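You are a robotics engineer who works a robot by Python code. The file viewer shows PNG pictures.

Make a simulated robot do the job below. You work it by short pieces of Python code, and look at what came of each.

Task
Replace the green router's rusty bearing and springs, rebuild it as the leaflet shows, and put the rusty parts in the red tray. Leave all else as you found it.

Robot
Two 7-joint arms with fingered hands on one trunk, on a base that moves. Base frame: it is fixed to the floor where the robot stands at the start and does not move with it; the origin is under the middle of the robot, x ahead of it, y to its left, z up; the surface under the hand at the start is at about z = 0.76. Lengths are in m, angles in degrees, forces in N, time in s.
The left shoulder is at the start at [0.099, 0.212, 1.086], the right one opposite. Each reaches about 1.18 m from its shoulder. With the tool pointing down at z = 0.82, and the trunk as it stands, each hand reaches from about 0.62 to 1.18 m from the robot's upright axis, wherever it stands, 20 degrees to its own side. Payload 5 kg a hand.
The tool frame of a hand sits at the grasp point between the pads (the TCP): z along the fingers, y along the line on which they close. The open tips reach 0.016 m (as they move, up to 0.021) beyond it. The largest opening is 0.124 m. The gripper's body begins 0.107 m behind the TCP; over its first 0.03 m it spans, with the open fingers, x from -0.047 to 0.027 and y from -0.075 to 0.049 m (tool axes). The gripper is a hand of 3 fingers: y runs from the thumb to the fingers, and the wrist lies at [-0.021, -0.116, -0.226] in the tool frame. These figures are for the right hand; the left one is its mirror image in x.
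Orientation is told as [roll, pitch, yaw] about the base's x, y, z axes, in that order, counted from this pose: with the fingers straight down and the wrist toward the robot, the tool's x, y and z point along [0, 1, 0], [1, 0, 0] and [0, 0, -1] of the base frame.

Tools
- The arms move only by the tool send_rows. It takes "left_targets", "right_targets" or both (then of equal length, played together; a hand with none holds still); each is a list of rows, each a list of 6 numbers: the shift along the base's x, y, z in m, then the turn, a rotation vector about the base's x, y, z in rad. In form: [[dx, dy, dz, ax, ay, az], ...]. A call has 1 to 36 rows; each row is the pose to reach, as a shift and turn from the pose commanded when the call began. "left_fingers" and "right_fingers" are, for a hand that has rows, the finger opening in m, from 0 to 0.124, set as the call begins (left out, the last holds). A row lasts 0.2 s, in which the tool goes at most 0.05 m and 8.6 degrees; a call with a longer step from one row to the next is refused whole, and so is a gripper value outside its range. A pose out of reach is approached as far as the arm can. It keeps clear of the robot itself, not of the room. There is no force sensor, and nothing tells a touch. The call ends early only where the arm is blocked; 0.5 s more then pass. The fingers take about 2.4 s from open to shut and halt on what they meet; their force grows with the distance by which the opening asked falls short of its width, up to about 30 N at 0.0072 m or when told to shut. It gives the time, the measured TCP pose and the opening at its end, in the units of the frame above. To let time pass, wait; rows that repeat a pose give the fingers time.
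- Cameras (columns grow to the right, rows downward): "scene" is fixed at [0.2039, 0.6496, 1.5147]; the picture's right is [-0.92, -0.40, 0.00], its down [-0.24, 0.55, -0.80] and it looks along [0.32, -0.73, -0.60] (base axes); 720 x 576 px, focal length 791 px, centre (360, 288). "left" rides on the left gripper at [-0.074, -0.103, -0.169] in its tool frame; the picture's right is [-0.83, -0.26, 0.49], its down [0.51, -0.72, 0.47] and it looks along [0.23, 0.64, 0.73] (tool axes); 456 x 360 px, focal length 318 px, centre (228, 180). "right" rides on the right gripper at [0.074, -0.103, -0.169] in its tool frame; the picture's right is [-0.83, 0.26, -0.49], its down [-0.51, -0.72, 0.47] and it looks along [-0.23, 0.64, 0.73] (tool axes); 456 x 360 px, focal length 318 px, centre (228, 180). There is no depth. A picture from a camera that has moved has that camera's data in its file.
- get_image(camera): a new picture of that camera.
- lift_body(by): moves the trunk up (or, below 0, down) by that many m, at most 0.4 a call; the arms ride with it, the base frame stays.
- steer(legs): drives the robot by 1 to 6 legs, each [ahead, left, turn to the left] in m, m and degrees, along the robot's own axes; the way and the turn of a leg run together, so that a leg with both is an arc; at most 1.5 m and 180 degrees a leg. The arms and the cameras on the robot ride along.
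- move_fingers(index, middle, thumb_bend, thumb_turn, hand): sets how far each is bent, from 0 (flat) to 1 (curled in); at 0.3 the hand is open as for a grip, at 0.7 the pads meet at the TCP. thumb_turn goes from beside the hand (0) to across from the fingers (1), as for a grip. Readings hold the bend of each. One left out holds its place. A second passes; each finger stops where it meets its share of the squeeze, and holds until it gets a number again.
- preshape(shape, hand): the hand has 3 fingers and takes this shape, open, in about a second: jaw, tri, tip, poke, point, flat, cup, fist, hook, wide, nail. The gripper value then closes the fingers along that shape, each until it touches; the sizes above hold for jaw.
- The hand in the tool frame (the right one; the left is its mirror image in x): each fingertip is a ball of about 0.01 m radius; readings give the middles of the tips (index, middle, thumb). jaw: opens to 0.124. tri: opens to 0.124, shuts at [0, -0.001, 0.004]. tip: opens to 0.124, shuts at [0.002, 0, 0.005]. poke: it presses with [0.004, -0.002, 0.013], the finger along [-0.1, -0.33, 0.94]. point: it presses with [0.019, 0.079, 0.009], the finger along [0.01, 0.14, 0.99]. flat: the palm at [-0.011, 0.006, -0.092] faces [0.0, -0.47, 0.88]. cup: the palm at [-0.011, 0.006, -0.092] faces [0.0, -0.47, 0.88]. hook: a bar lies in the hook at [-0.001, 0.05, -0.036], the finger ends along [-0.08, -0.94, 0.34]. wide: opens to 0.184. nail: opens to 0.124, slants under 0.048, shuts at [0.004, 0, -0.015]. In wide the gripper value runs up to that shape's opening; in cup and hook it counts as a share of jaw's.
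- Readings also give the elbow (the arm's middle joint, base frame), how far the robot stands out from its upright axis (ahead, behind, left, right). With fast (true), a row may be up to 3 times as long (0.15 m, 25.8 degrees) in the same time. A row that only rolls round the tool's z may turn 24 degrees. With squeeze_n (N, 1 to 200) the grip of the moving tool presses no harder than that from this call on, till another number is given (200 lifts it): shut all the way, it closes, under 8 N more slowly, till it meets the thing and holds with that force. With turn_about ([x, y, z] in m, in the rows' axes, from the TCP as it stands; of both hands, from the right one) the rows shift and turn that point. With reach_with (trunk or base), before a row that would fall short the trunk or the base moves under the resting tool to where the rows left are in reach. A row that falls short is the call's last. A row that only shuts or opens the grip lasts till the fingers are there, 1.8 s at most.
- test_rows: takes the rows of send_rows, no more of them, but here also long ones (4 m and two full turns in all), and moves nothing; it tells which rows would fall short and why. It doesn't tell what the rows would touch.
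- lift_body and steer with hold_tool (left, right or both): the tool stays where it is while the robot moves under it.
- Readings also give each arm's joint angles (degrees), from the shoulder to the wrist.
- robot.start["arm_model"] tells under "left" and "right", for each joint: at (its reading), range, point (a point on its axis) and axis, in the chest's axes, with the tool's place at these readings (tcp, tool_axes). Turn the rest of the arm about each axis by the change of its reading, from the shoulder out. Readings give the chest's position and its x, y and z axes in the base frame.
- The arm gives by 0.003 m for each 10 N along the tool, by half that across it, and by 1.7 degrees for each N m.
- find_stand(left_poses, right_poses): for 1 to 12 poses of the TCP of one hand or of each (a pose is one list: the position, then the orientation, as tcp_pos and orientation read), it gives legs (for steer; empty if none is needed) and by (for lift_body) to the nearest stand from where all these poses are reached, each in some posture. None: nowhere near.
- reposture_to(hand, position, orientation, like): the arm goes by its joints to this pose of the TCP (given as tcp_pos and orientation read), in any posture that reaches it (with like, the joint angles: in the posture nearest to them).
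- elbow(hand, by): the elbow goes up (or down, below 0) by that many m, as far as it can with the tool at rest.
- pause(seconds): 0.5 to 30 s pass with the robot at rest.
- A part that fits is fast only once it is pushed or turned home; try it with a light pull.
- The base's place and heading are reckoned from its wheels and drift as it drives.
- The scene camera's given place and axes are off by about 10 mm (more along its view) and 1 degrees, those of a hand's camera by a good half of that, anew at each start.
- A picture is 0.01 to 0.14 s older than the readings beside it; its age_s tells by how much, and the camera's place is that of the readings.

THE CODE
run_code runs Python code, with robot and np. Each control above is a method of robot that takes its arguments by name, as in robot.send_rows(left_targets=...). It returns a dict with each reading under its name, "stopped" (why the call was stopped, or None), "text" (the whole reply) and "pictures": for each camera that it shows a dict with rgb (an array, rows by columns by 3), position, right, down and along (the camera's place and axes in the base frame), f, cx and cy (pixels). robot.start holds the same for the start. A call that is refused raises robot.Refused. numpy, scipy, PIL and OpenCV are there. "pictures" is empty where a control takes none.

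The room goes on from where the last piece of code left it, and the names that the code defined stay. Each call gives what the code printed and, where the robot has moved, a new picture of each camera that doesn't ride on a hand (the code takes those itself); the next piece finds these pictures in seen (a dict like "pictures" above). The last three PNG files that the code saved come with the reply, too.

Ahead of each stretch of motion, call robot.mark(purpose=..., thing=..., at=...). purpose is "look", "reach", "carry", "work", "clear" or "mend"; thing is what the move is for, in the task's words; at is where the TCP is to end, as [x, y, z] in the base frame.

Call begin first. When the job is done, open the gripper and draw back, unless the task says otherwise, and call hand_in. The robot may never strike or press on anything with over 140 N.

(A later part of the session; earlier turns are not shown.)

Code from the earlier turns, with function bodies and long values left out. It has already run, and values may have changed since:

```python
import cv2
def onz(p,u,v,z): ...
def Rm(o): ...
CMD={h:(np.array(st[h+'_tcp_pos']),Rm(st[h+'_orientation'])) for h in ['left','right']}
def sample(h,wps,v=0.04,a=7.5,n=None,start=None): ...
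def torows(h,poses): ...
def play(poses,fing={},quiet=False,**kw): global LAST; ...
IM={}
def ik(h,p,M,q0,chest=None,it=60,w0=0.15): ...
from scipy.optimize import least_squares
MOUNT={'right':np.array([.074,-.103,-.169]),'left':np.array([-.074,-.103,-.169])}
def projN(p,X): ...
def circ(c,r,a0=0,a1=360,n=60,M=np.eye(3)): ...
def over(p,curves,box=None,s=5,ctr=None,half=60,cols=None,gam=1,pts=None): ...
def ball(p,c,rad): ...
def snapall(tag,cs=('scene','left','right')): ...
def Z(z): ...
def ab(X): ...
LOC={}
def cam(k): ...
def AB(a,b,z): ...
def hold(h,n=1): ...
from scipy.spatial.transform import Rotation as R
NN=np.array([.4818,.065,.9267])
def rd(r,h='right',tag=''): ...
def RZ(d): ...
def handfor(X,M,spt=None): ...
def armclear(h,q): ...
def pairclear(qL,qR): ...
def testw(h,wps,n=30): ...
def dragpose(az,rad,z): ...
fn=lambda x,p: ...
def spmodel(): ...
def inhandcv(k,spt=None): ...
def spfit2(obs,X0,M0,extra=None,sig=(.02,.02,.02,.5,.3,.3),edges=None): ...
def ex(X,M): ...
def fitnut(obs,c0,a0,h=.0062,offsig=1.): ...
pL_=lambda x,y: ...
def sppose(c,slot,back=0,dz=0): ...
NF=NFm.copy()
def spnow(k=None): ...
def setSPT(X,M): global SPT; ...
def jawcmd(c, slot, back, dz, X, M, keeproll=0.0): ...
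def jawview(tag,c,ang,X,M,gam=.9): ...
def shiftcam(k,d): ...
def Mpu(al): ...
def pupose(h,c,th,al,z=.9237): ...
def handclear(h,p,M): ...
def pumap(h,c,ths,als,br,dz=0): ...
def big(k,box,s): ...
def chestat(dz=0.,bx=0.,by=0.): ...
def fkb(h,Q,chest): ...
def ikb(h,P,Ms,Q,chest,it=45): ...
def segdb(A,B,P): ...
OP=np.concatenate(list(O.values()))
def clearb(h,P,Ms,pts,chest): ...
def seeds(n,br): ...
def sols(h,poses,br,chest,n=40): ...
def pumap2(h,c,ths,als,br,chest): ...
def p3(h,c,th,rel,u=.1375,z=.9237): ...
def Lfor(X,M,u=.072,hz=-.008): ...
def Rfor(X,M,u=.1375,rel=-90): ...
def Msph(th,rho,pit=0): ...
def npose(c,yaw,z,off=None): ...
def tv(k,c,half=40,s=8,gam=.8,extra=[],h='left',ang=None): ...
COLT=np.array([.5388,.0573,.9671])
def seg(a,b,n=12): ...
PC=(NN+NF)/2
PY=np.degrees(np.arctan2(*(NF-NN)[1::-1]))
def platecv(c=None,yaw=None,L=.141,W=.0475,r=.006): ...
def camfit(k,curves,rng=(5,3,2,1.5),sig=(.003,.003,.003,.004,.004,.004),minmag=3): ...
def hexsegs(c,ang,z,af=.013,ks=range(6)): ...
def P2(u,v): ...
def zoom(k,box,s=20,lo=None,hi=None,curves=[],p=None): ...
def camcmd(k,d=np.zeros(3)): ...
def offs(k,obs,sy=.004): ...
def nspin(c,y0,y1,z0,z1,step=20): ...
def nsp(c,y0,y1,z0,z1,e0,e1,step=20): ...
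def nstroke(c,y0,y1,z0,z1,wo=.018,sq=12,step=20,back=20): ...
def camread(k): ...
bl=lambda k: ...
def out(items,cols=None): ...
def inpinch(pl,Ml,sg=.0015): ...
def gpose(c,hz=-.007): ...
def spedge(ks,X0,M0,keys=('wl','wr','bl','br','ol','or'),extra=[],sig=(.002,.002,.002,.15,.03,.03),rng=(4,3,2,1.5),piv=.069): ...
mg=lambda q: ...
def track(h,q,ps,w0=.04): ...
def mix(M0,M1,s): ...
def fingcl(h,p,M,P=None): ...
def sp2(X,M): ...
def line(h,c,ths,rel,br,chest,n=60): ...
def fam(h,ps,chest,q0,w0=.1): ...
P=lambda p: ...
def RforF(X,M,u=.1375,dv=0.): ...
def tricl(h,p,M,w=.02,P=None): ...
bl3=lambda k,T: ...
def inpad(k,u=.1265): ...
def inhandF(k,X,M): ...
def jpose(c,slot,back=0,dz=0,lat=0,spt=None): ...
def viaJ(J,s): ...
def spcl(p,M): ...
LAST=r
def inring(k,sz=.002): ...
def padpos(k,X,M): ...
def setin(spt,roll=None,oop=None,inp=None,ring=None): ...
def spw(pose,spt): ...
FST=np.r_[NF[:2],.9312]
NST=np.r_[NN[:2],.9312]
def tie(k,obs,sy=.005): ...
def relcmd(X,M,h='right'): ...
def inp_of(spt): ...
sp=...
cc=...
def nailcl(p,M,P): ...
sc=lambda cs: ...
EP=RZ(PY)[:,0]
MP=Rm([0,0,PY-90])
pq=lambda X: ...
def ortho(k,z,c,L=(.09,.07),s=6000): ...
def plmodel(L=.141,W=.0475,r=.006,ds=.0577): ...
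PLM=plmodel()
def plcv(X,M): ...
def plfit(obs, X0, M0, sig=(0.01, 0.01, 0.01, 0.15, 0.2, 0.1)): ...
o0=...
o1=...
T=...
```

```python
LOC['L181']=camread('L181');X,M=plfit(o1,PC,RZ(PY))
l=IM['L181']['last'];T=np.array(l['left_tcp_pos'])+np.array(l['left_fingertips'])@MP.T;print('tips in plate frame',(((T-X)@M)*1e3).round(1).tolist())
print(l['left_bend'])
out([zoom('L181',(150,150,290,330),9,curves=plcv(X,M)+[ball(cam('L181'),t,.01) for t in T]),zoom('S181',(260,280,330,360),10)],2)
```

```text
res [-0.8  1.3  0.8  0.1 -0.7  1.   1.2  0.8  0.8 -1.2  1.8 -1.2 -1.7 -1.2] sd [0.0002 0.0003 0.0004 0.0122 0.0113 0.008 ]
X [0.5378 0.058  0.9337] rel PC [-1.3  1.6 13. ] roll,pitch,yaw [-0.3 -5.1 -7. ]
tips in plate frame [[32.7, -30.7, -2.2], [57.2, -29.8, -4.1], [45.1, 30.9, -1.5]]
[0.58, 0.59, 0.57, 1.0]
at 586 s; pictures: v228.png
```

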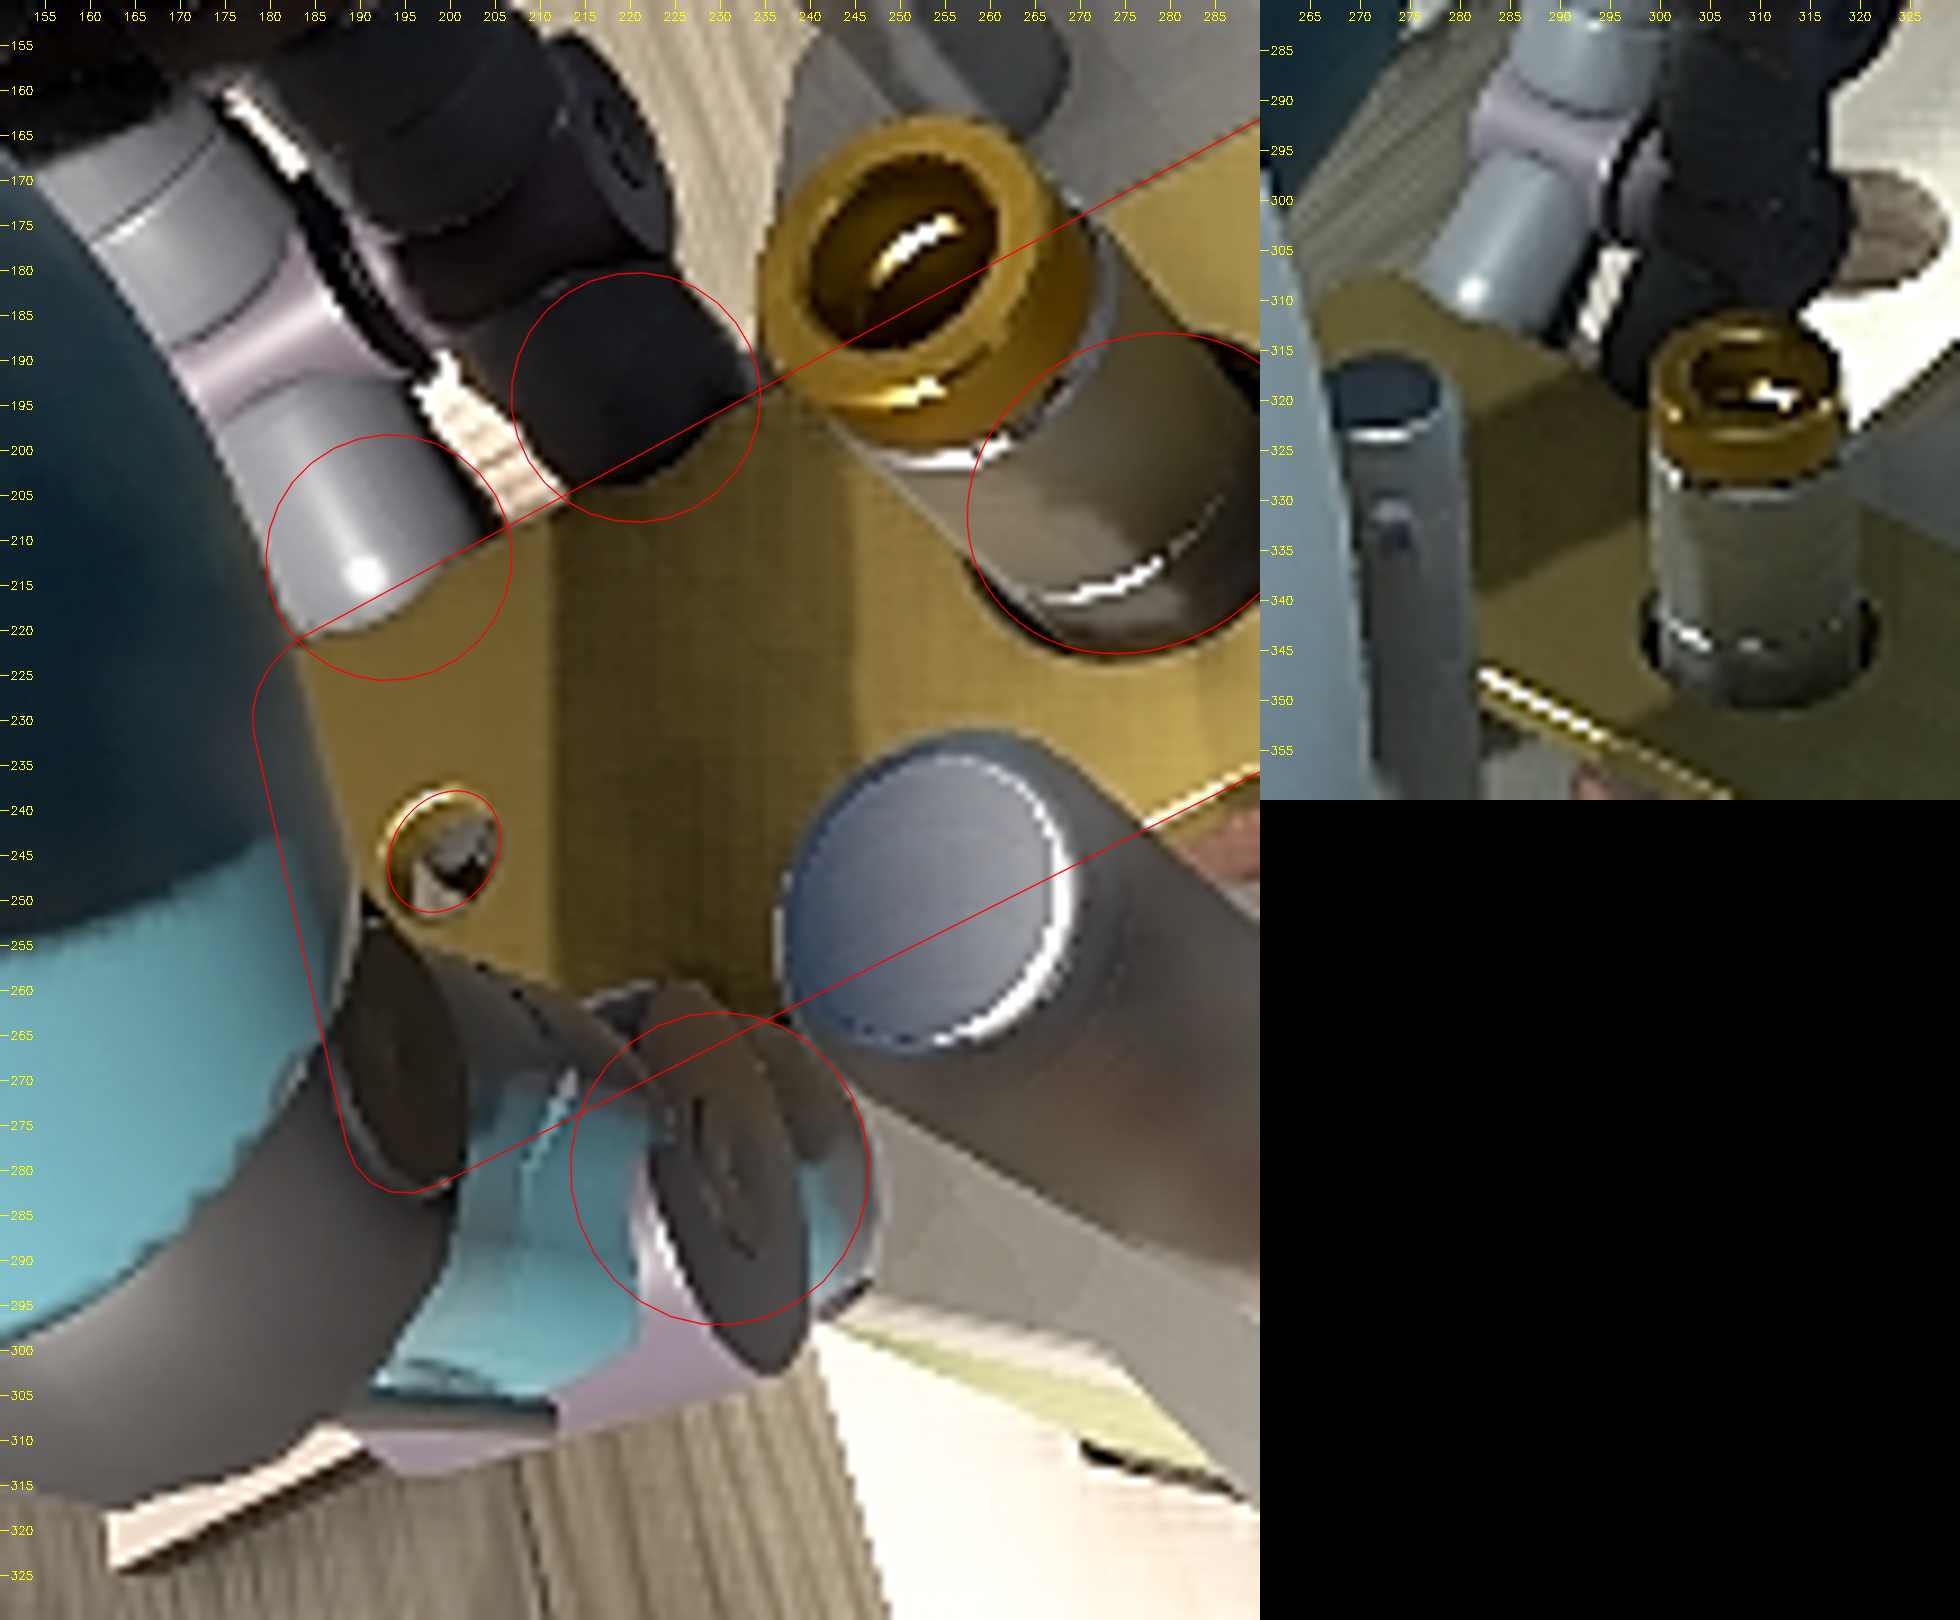

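```python
PLH=relcmd(*PL181,'left')
def plpose(c,z,yaw=None,pit=0,h=None): return handfor(np.r_[c[:2],z],R.from_euler('xyz',[0,pit,PY if yaw is None else yaw],degrees=True).as_matrix(),h or PLH)
cP=PC+[0,.0008,0]
pl=[plpose(cP+[0,.001,0],.937,PY+1,-3),plpose(cP,.943,PY+.5,-1),plpose(cP,.950,PY,0),plpose(cP,.955,PY,0)]
print([round(tricl('left',*p,w=.045,P=cc),4) for p in pl])
r=play({'left':pl},quiet=True);rd(r,'left');print(r['left_fingertips'])
snapall(182);LOC['L182']=camread('L182')
Xe,Me=spw((np.array(r['left_tcp_pos']),CMD['left'][1]),(MP.T@(X-np.array(l['left_tcp_pos'])),MP.T@M))
out([zoom('L182',(160,105,410,290),7,curves=plcv(Xe,Me))],1)
```

```text
[np.float64(0.0143), np.float64(0.0158), np.float64(0.0158), np.float64(0.0158)]
 t 587.3 w 0.0384 [0.5812, 0.0457, 0.9592] [-5.4, 0.3, -100.1] err [-3.   1.   3.2] [-0.0127, 0.0274, 0.0048] [0.0008, -0.0353, 0.0032] None 
[[-0.0127, 0.0274, 0.0048], [0.0124, 0.0274, 0.005], [0.0008, -0.0353, 0.0032]]
at 587 s; pictures: scene, v229.png
```

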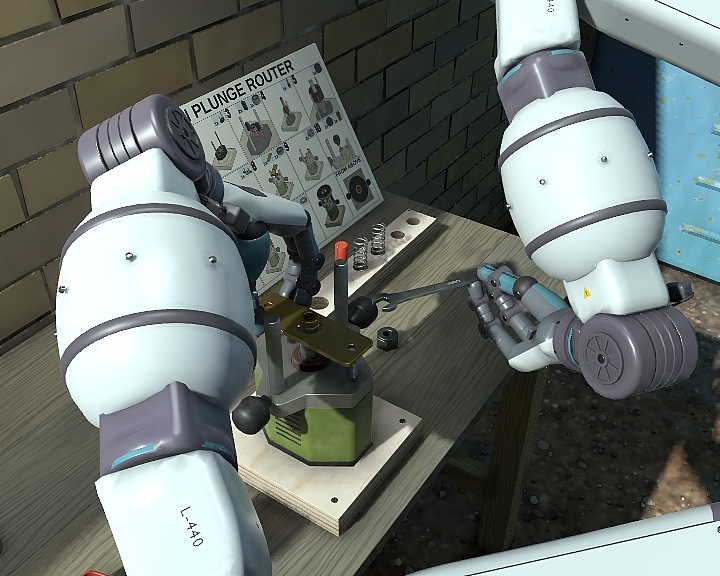

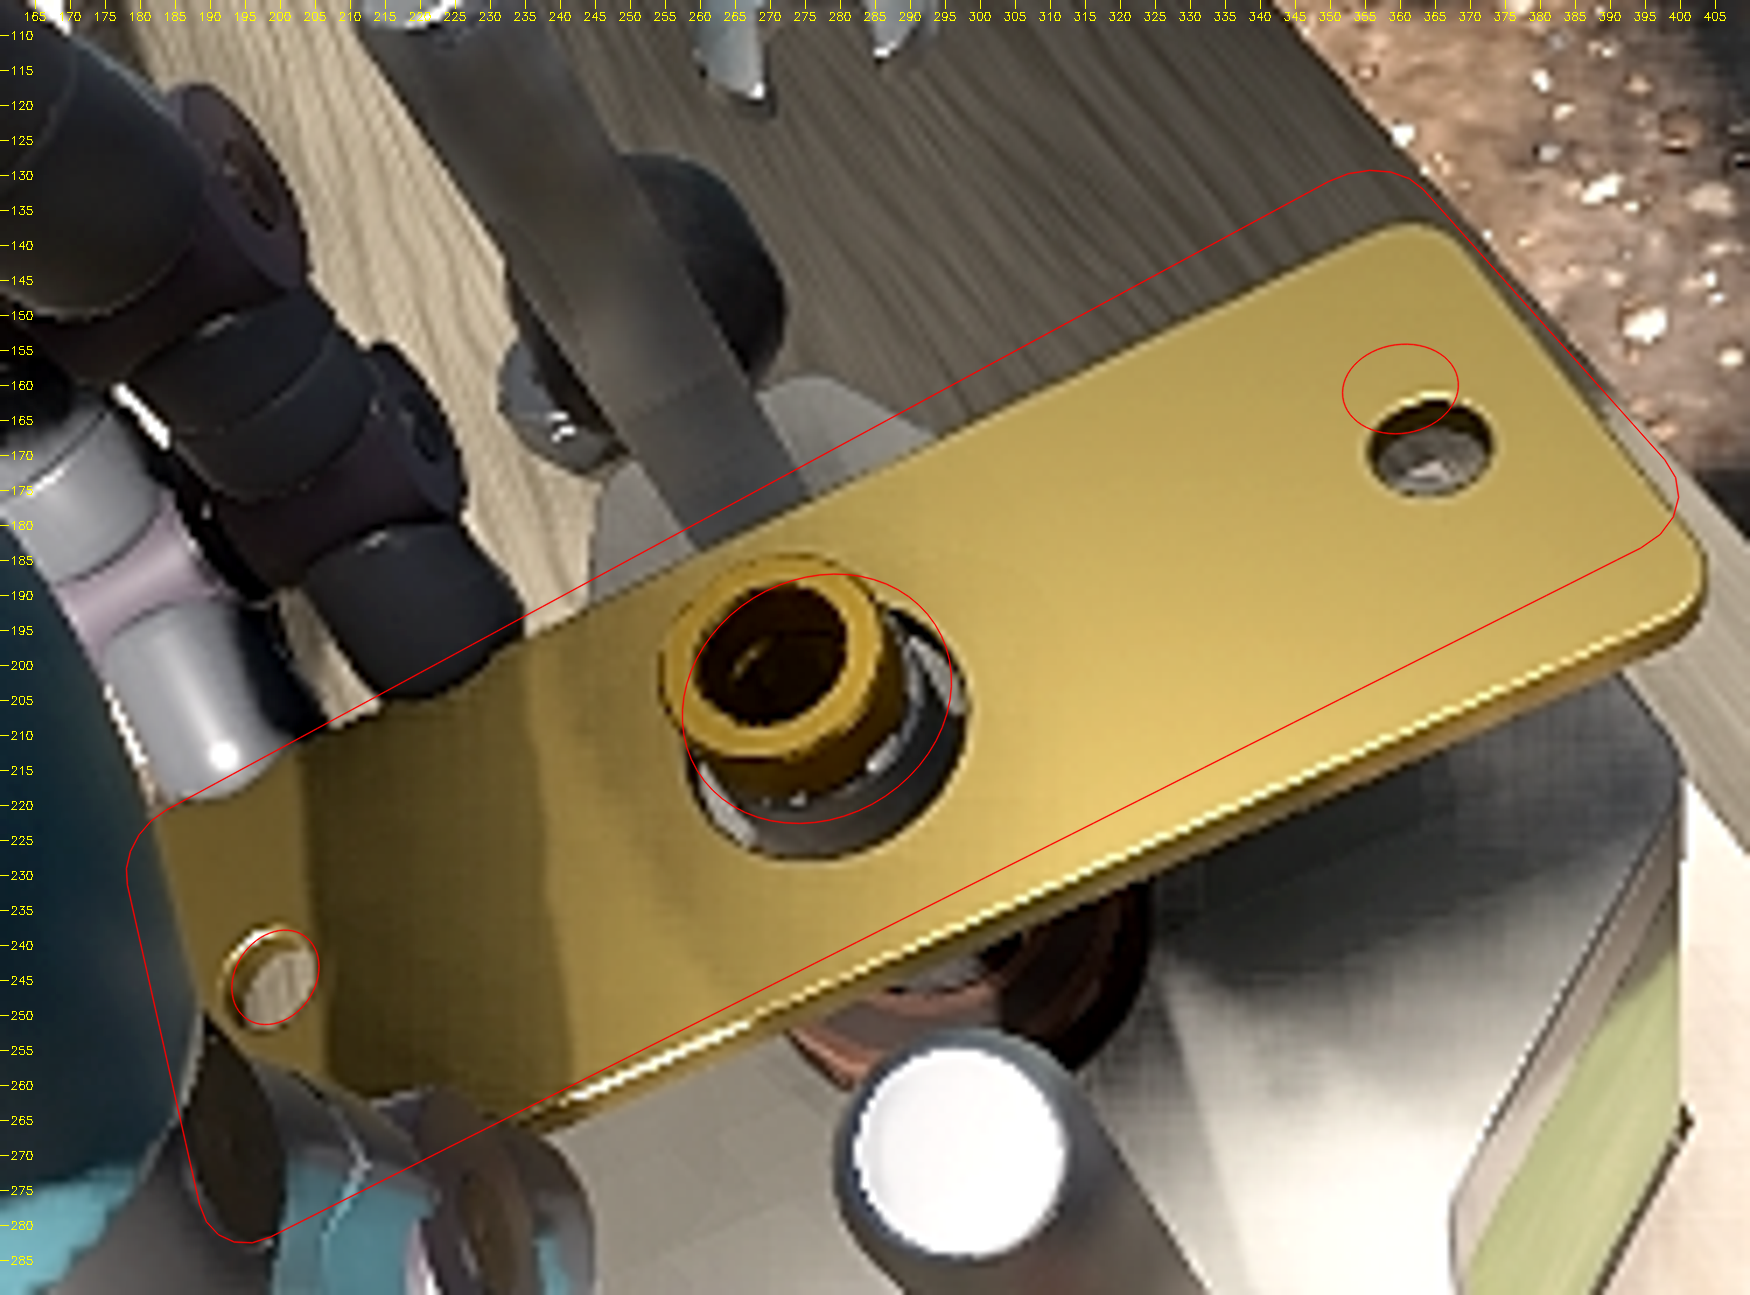

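```python
o2=[('L182','n',364.3,168.7),('L182','f',198.3,244.5),('L182',0,362,136.8),('L182',0,403.6,187),('L182',0,385,161),('L182',0,300,165),('L182',0,240,194),('L182',0,350,216),('L182',0,290,242.7),('L182',1,298.5,207),('L182',1,275,228),('L182',1,258,212)]
X,M=plfit(o2,Xe,Me);l=IM['L182']['last'];Ml=CMD['left'][1];T=np.array(l['left_tcp_pos'])+np.array(l['left_fingertips'])@Ml.T;print('tips in plate frame',(((T-X)@M)*1e3).round(1).tolist())
print('collet seen at',onz(cam('L182'),270.5,198.5,.9671),COLT, 'rel',((onz(cam('L182'),270.5,198.5,.9671)-X)@RZ(PY)*1e3).round(1))
Xs,Ms=X,M
```

```text
res [ 0.2  1.6  0.5  1.8 -0.4  0.3  0.7  0.7  1.5 -0.2 -1.1 -1.6 -0.9 -1.3] sd [0.0002 0.0002 0.0004 0.013  0.0114 0.0075]
X [0.5375 0.0583 0.9567] rel PC [-1.6  1.9 36. ] roll,pitch,yaw [ -1.2  -1.3 -10.9]
tips in plate frame [[32.5, -31.6, -2.5], [57.4, -31.3, -5.6], [45.3, 31.2, -1.1]]
collet seen at [0.5376 0.0556 0.9671] [0.5388 0.0573 0.9671] rel [ 0.5 -2.7 10.4]
at 587 s; pictures: none, as the robot has not moved
```

```python
pr=np.array(l['left_tcp_pos']);PLR=(Ml.T@(Xs-pr),Ml.T@Ms);print(PLR[0])
p0,M0=CMD['left'];Mv=Rm([0,0,-99.7]);RC=AB(.70,.1895,.773)
pend=RC-Mv@np.r_[PLR[0][:2],0];pend[2]=.7735;pend[:2]+=[.002,0];print(pend,ab(pend))
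Mt=mix(M0,Rm([-5.4,0,-99.7]),1)
EBp=RZ(PY)[:,1]
wps=[(p0+Z(.012)-.0015*EBp,M0,.012),(p0+Z(.032)-.0015*EBp,M0,.025),(p0+Z(.04)+.06*EP,M0),(np.r_[pend[:2]-.02*EP[:2]-.008*EBp[:2],.985],Mt),(pend+Z(.15),Mt),(pend+Z(.03),Mt),(pend+Z(.008),mix(Mt,Mv,.5),.02),(pend,Mv,.01)]
pl=sample('left',wps,v=.045,a=6)
for p in pl:
    X,M=spw((p[0]+[-.002,0,.003],p[1]),PLR);c=plcv(X,M)[0];print(ab(X).round(3),round(min(np.linalg.norm(OP[:,None]-c[None,::3],axis=2).min(),1),3),round(tricl('left',*p,w=.045),3),round(np.linalg.norm(c[:,:2]-AB(.856,.1296,0)[:2],axis=1).min()-.08,3))
trL=track('left',np.array(LAST['left_joint angles']),pl);print([round(armclear('left',q),3) for q,e in trL])
r=robot.test_rows(left_targets=torows('left',pl));print(r['text'].split('fingertips at')[0][:300])
X,M=RC,RZ(-10.3)
rail=[np.array([AB(a,b,.769) for a,b in((.68,b0),(.74,b0),(.74,b1),(.68,b1),(.68,b0))]) for b0,b1 in((.111,.129),(.181,.198))]
out([over(cam('L178'),plcv(X,M)+rail,box=(120,10,300,160),s=5),over(cam('S178'),plcv(X,M)+rail,box=(110,320,270,450),s=5)])
```

```text
[-0.0448 -0.0047  0.0067]
[0.768  0.0491 0.7735] [0.7468 0.1856 0.7735]
[0.52  0.152 0.963] 0.034 0.025 0.186
[0.52  0.151 0.981] 0.034 0.025 0.186
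[0.55  0.153 0.992] 0.033 0.055 0.156
[0.592 0.158 0.995] 0.029 0.069 0.114
[0.633 0.168 0.991] 0.048 0.088 0.074
[0.674 0.179 0.986] 0.066 0.119 0.036
[0.691 0.186 0.951] 0.041 0.124 0.022
[0.7  0.19 0.91] 0.039 0.118 0.015
[0.7   0.19  0.867] 0.038 0.103 0.015
[0.7   0.19  0.824] 0.043 0.09 0.015
[0.7   0.19  0.793] 0.039 0.084 0.015
[0.7   0.19  0.775] 0.049 0.082 0.015
[0.7  0.19 0.77] 0.054 0.081 0.015
[np.float64(0.05), np.float64(0.062), np.float64(0.09), np.float64(0.126), np.float64(0.151), np.float64(0.151), np.float64(0.133), np.float64(0.113), np.float64(0.094), np.float64(0.077), np.float64(0.068), np.float64(0.059), np.float64(0.056)]
every row is in reach
left
at 587 s; pictures: scene, v230.png
```

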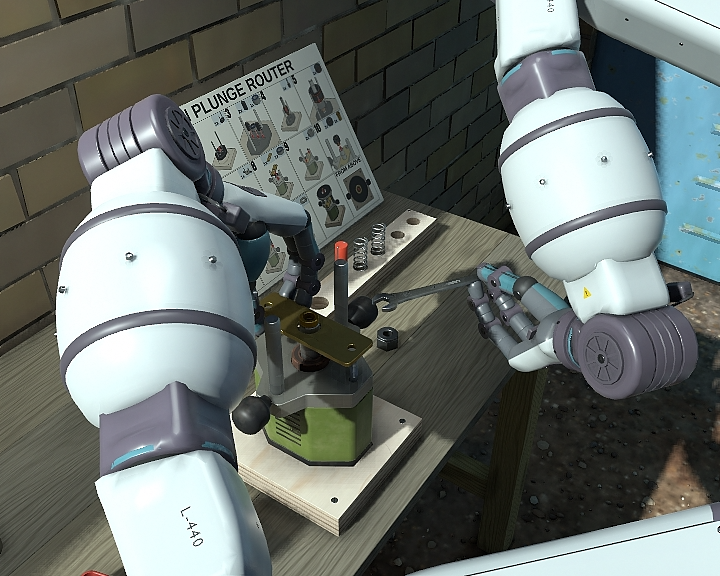

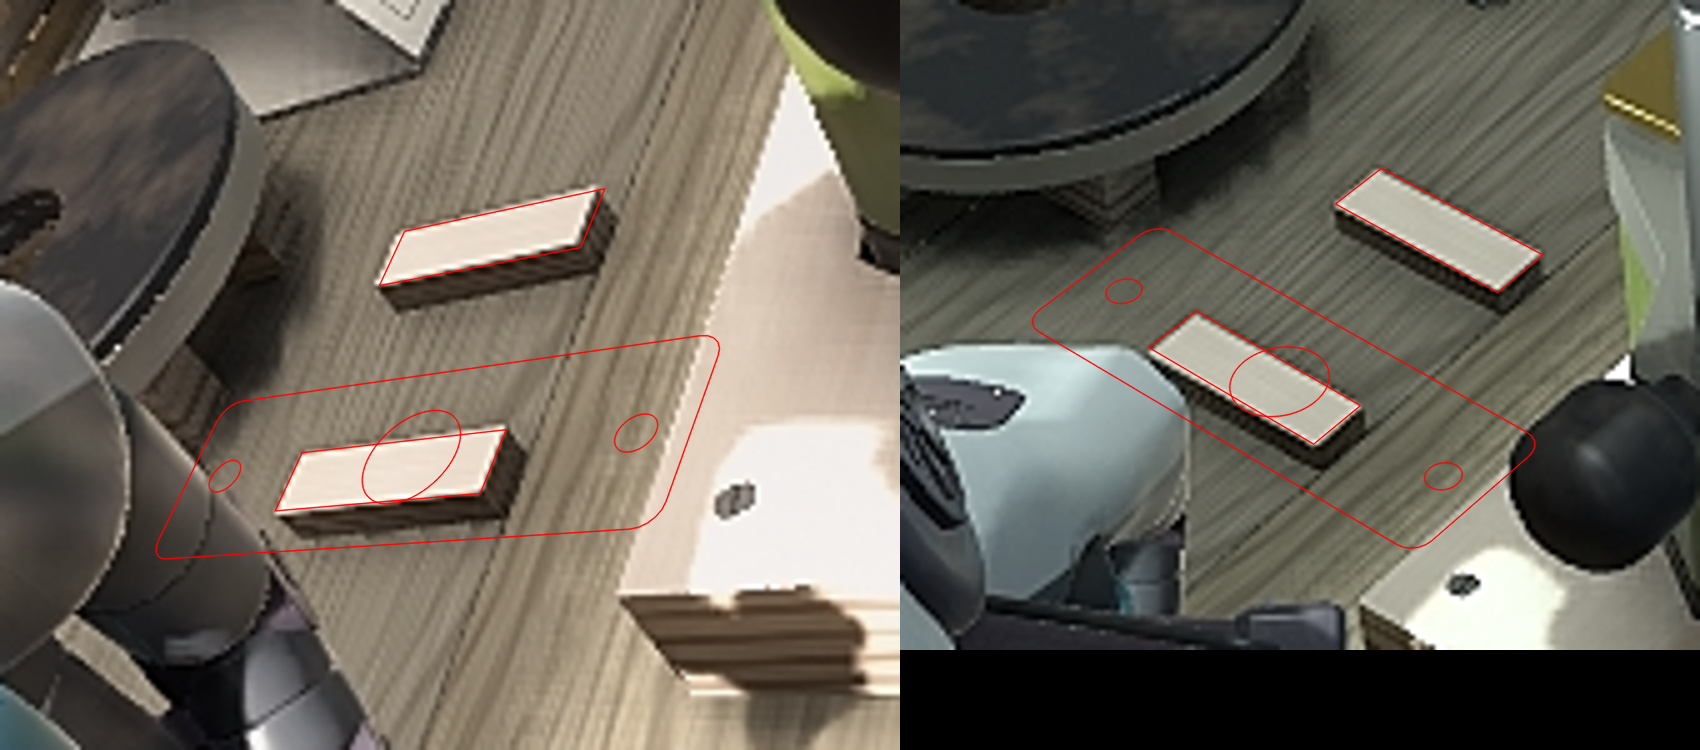

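```python
robot.mark(purpose='carry',thing='brass plate to the short rail',at=[float(x) for x in pend])
r=play({'left':pl},quiet=True);rd(r,'left');print(r['left_fingertips'])
snapall(183);LOC['L183']=camread('L183')
out([over(cam('L183'),plcv(RC,RZ(-10.3))+rail,box=(130,90,456,340),s=4),zoom('S183',(260,290,390,420),7)],2)
```

```text
t 590.3 w 0.0378 [0.769, 0.0498, 0.7785] [-0.5, 0.0, -99.7] err [1.  0.7 5. ] [-0.0127, 0.0274, 0.0048] [0.0008, -0.0353, 0.0032] None 
[[-0.0127, 0.0274, 0.0048], [0.0124, 0.0274, 0.005], [0.0008, -0.0353, 0.0032]]
at 590 s; pictures: scene, v231.png
```

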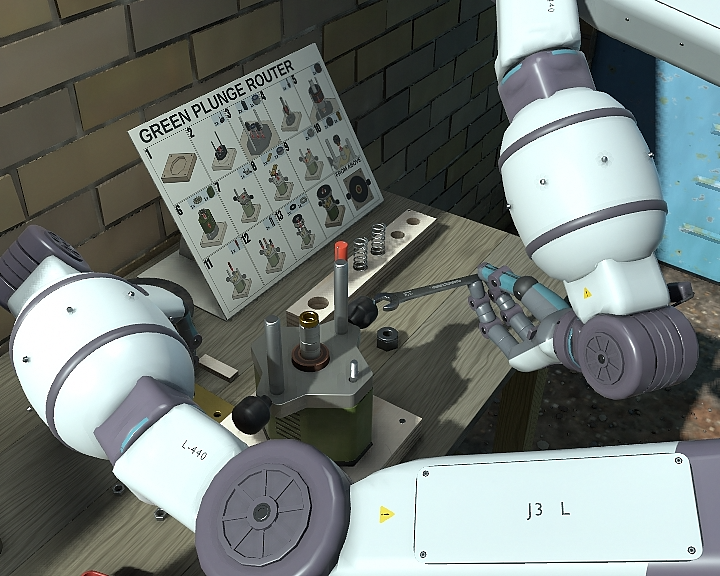

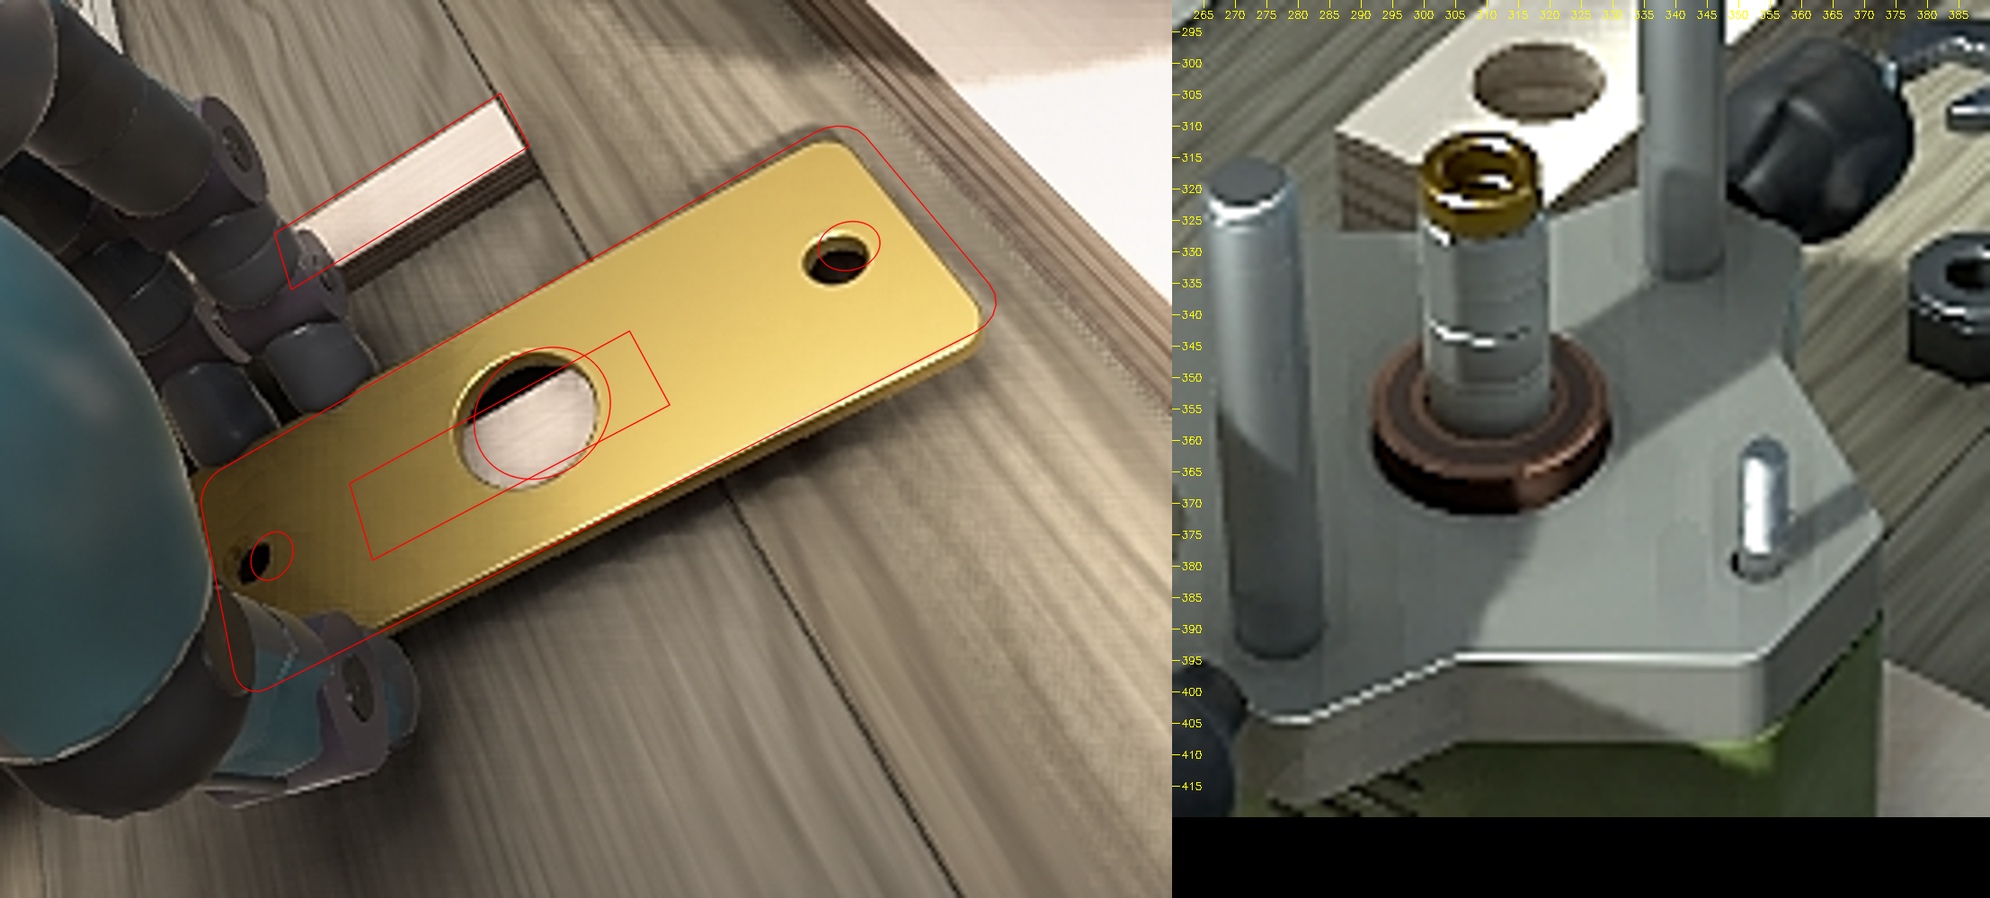

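```python
PLREL=CMD['left'];p,M=PLREL
robot.mark(purpose='clear',thing='brass plate',at=[float(x) for x in p+Z(.06)])
r=play({'left':hold('left')+[(p+Z(d)-EP*e,M) for d,e in((.008,.001),(.03,.004),(.06,.01))]},{'left':.058},quiet=True);rd(r,'left');print(r['left_fingertips'])
snapall(184);LOC['L184']=camread('L184');LOC['R184']=camread('R184')
BR=np.r_[PC[:2],.9165]
def brcv(c,R_=.021,h=.0115): return [circ(c,R_),circ(c-Z(h),R_),circ(c,.0115)]
out([over(cam('L184'),plcv(RC,RZ(-10.3))+rail,box=(130,90,456,340),s=3),zoom('S183',(285,335,335,380),20,curves=sc(brcv(BR))),zoom('R184',(410,320,456,360),20,curves=brcv(BR))],2)
```

```text
t 592.7 w 0.0589 [0.7589, 0.0506, 0.8377] [0.0, 0.3, -99.6] err [ 0.8 -0.   4.2] [-0.012, 0.0397, 0.0058] [0.0, -0.0401, 0.003] None 
[[-0.012, 0.0397, 0.0058], [0.012, 0.0392, 0.0051], [0.0, -0.0401, 0.003]]
at 593 s; pictures: scene, v232.png
```

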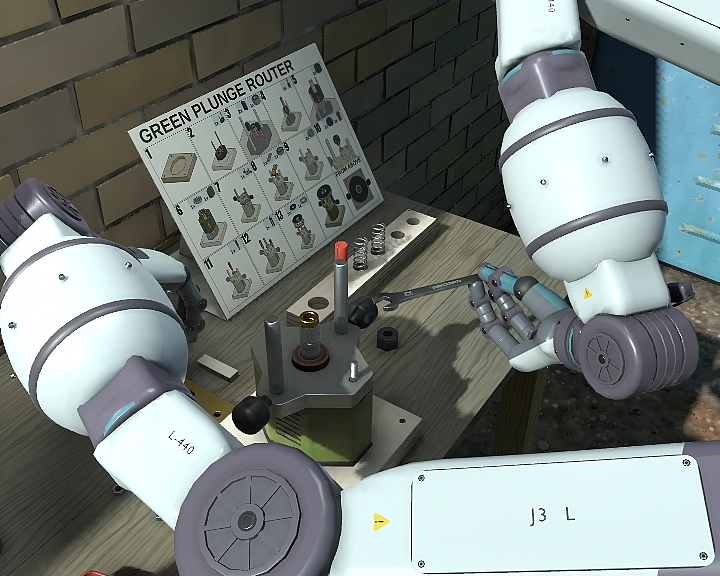

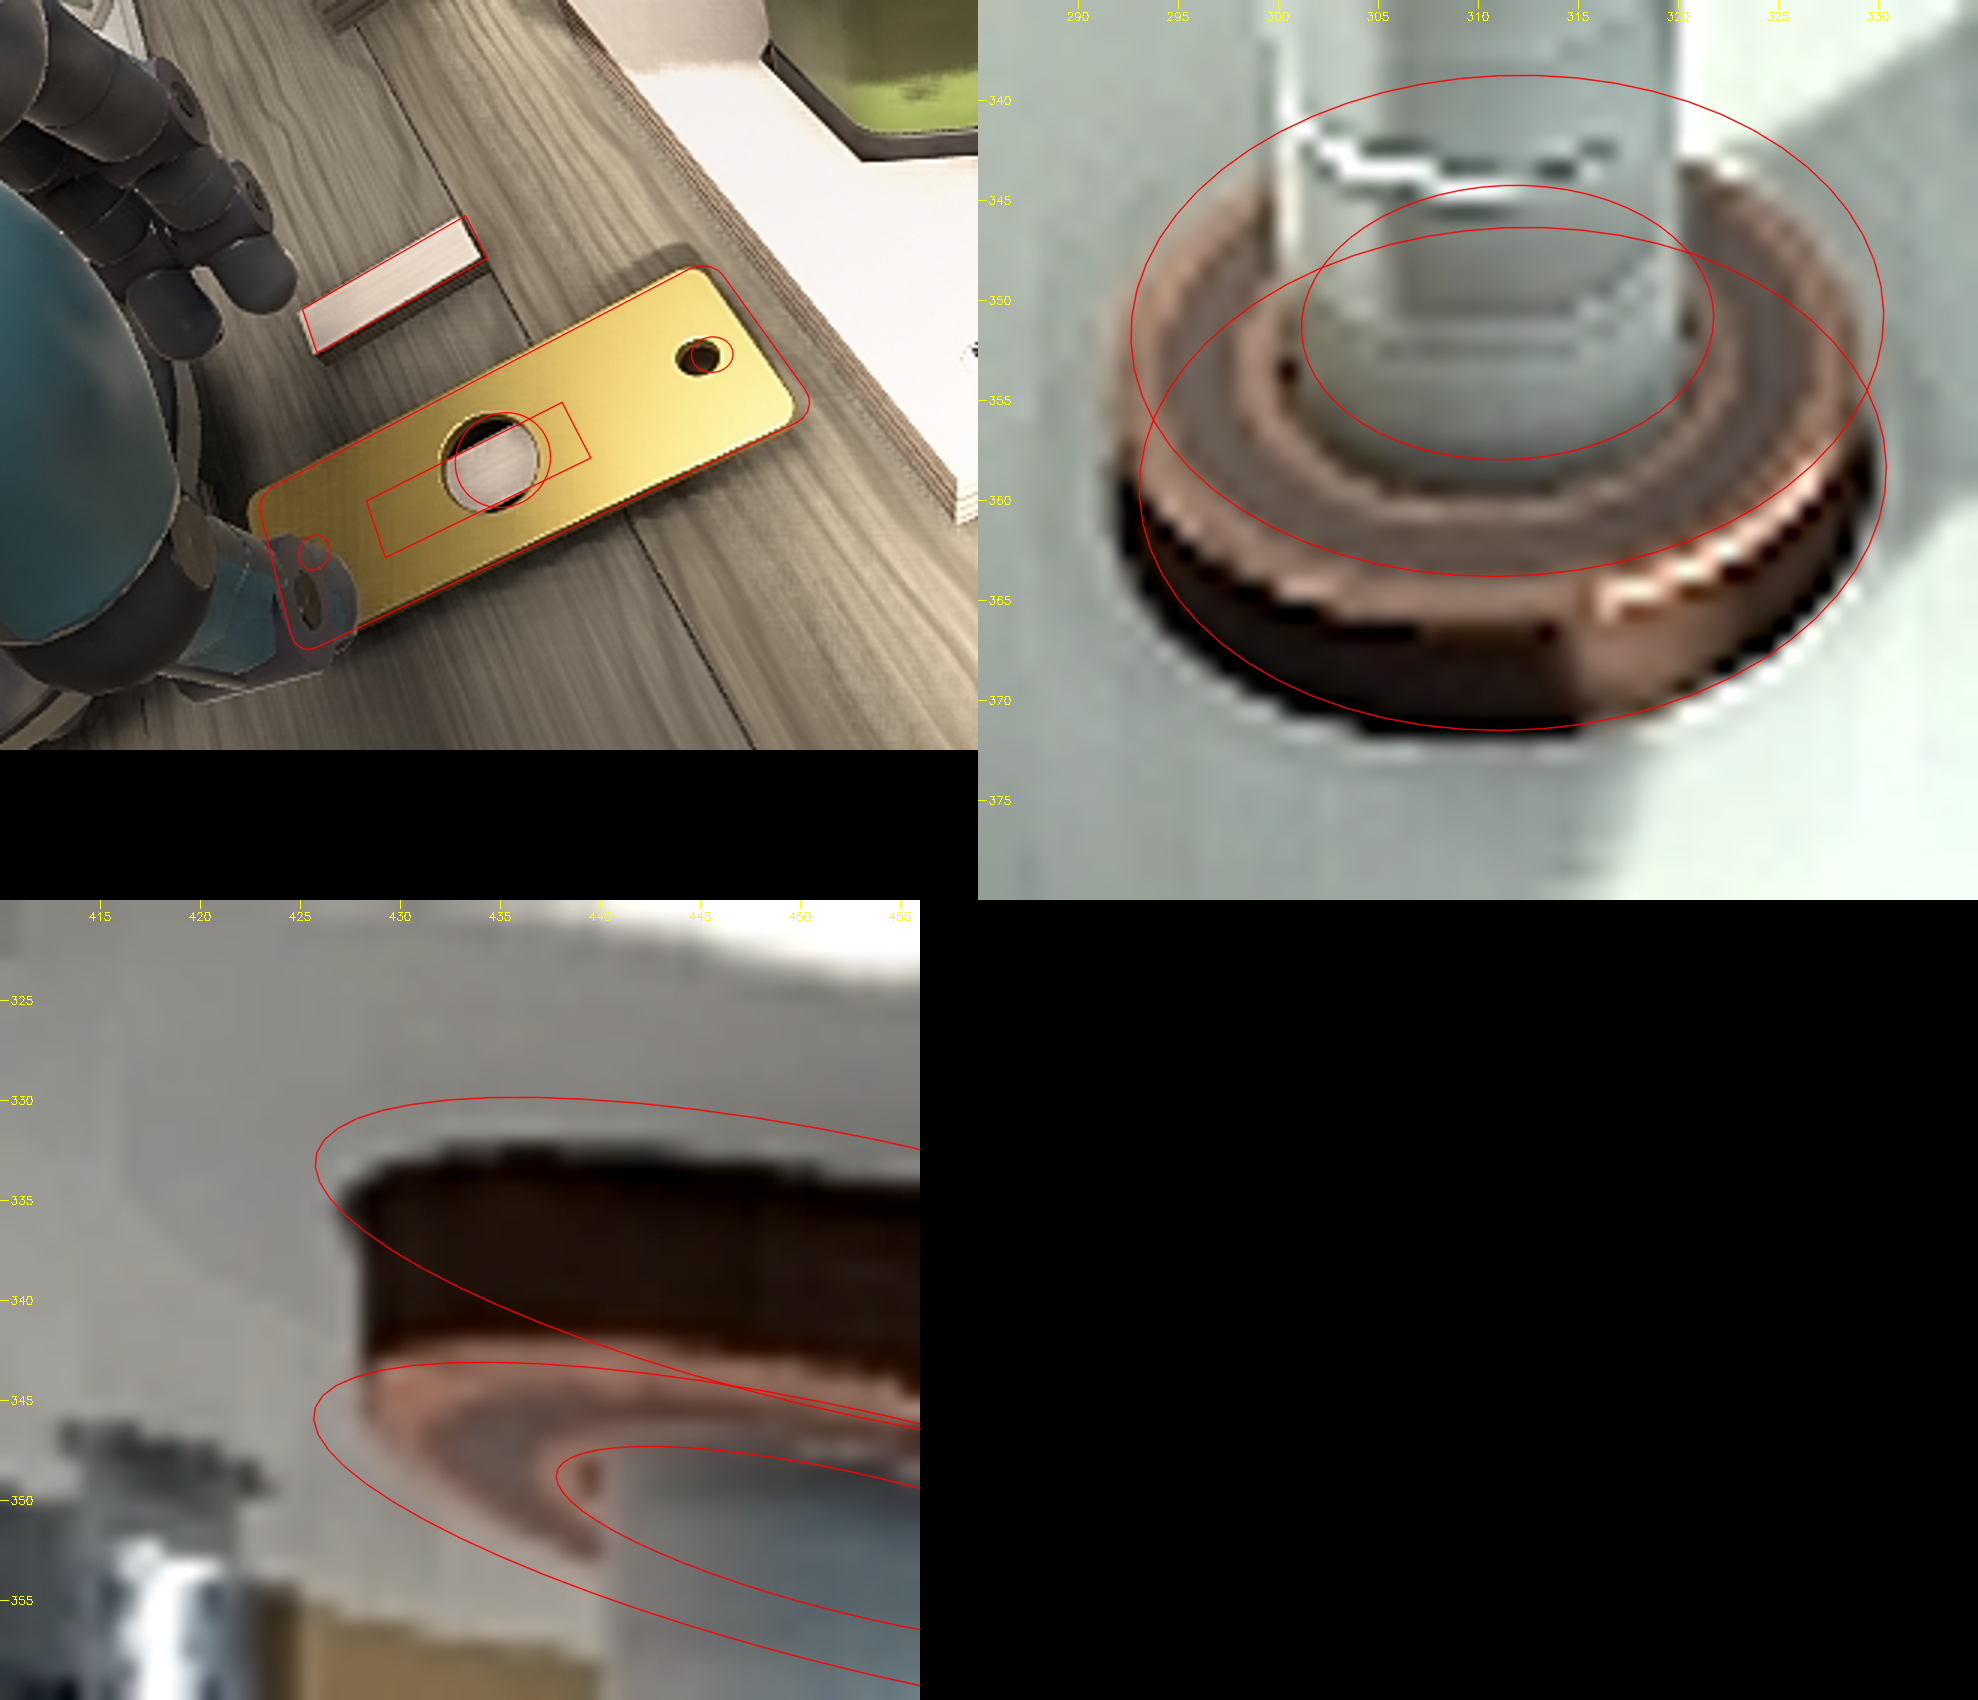

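```python
PLrail=AB(.7035,.190,.773)
MBg=Rm([0,0,-46]);gB=np.r_[PC[:2]+[.0012,0],.917]
stud=np.array([np.r_[c[:2]+.004*np.array([np.cos(t),np.sin(t)]),z] for c in(NN,NF) for t in np.linspace(0,6.28,12) for z in np.linspace(.905,.931,8)])
p0=CMD['left'][0]
wps=[(p0+[-.03,.005,.10],Rm([0,0,-88])),(np.r_[.66,.06,1.015],Rm([0,0,-70])),(np.r_[.575,.058,1.03],Rm([0,0,-51])),(np.r_[gB[:2],1.018],MBg,.03),(np.r_[gB[:2],.95],MBg,.03)]
pl=sample('left',wps,v=.046,a=8)
trL=track('left',np.array(LAST['left_joint angles']),pl);qR=np.array(LAST['right_joint angles'])
for p,(q,e) in zip(pl+[(gB,MBg)],trL+[ik('left',gB,MBg,trL[-1][0])]): print(p[0].round(3),round(tricl('left',*p,w=.058,P=np.r_[cc,stud]),4),round(tricl('left',*p,w=.058,P=sp),4),round(armclear('left',q),3),round(pairclear(q,qR),3))
r=robot.test_rows(left_targets=torows('left',pl+[(gB,MBg)]));print(r['text'].split('fingertips at')[0][:300])
```

```text
[0.751 0.052 0.858] 0.1235 0.1727 0.089 0.263
[0.738 0.054 0.9  ] 0.1174 0.1651 0.107 0.282
[0.723 0.056 0.94 ] 0.1053 0.1555 0.125 0.297
[0.695 0.058 0.974] 0.0903 0.1297 0.131 0.281
[0.667 0.06  1.007] 0.082 0.1042 0.14 0.247
[0.634 0.059 1.02 ] 0.0489 0.0775 0.125 0.209
[0.6   0.059 1.026] 0.0218 0.056 0.111 0.172
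[0.568 0.058 1.028] 0.0144 0.0474 0.1 0.138
[0.542 0.056 1.019] 0.0193 0.0414 0.084 0.111
[0.54  0.056 0.991] 0.0171 0.021 0.061 0.103
[0.54  0.056 0.963] 0.0171 0.0144 0.04 0.098
[0.54  0.056 0.95 ] 0.0116 0.0144 0.032 0.096
[0.54  0.056 0.917] 0.0058 0.0153 0.015 0.095
every row is in reach
left
at 593 s; pictures: scene
```

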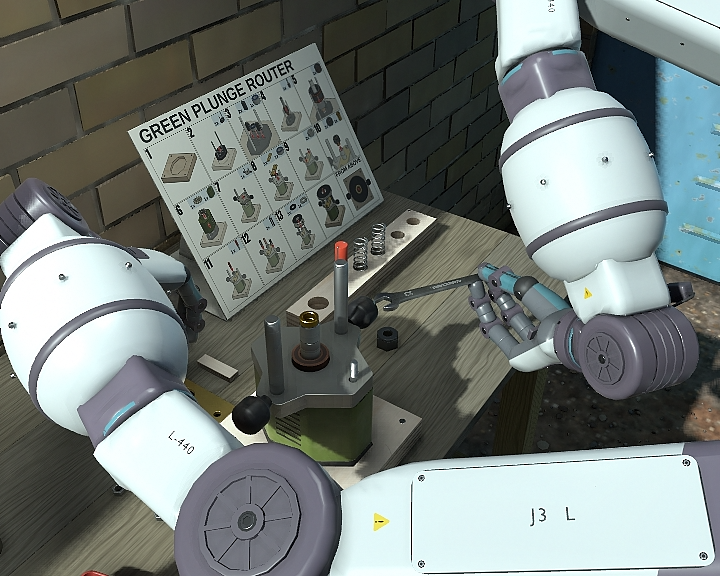

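```python
MBg=Rm([0,0,-49]);gB=np.r_[(PC-.0017*MBg[:,1])[:2]+[.0012,0],.917]
wps=[(p0+[-.03,.005,.10],Rm([0,0,-88])),(np.r_[.66,.06,1.015],Rm([0,0,-70])),(np.r_[.575,.058,1.03],Rm([0,0,-53])),(np.r_[gB[:2],1.018],MBg,.03),(np.r_[gB[:2],.94],MBg,.03)]
pl=sample('left',wps,v=.046,a=8)
robot.mark(purpose='reach',thing='rusty bearing',at=[float(x) for x in gB])
r=play({'left':pl},{'left':.053},quiet=True);rd(r,'left');print(r['left_fingertips'])
snapall(185);LOC['L185']=camread('L185')
BR=np.r_[PC[:2],.916];T=np.array(r['left_tcp_pos'])+np.array(r['left_fingertips'])@MBg.T
cvb=brcv(BR,.0205,.0085)+[circ(FST,.003),circ(NST,.003),circ(COLT,.0105)]
out([over(cam('L185'),cvb+[ball(cam('L185'),t,.01) for t in T],box=(130,120,400,350),s=6)],2)
```

```text
t 595.6 w 0.0509 [0.538, 0.057, 0.942] [-0.2, -0.1, -49.2] err [-0.9 -0.5  2. ] [-0.0115, 0.0358, 0.0062] [-0.0003, -0.0364, 0.0038] None 
[[-0.0115, 0.0358, 0.0062], [0.012, 0.0361, 0.0053], [-0.0003, -0.0364, 0.0038]]
at 596 s; pictures: scene, v233.png
```

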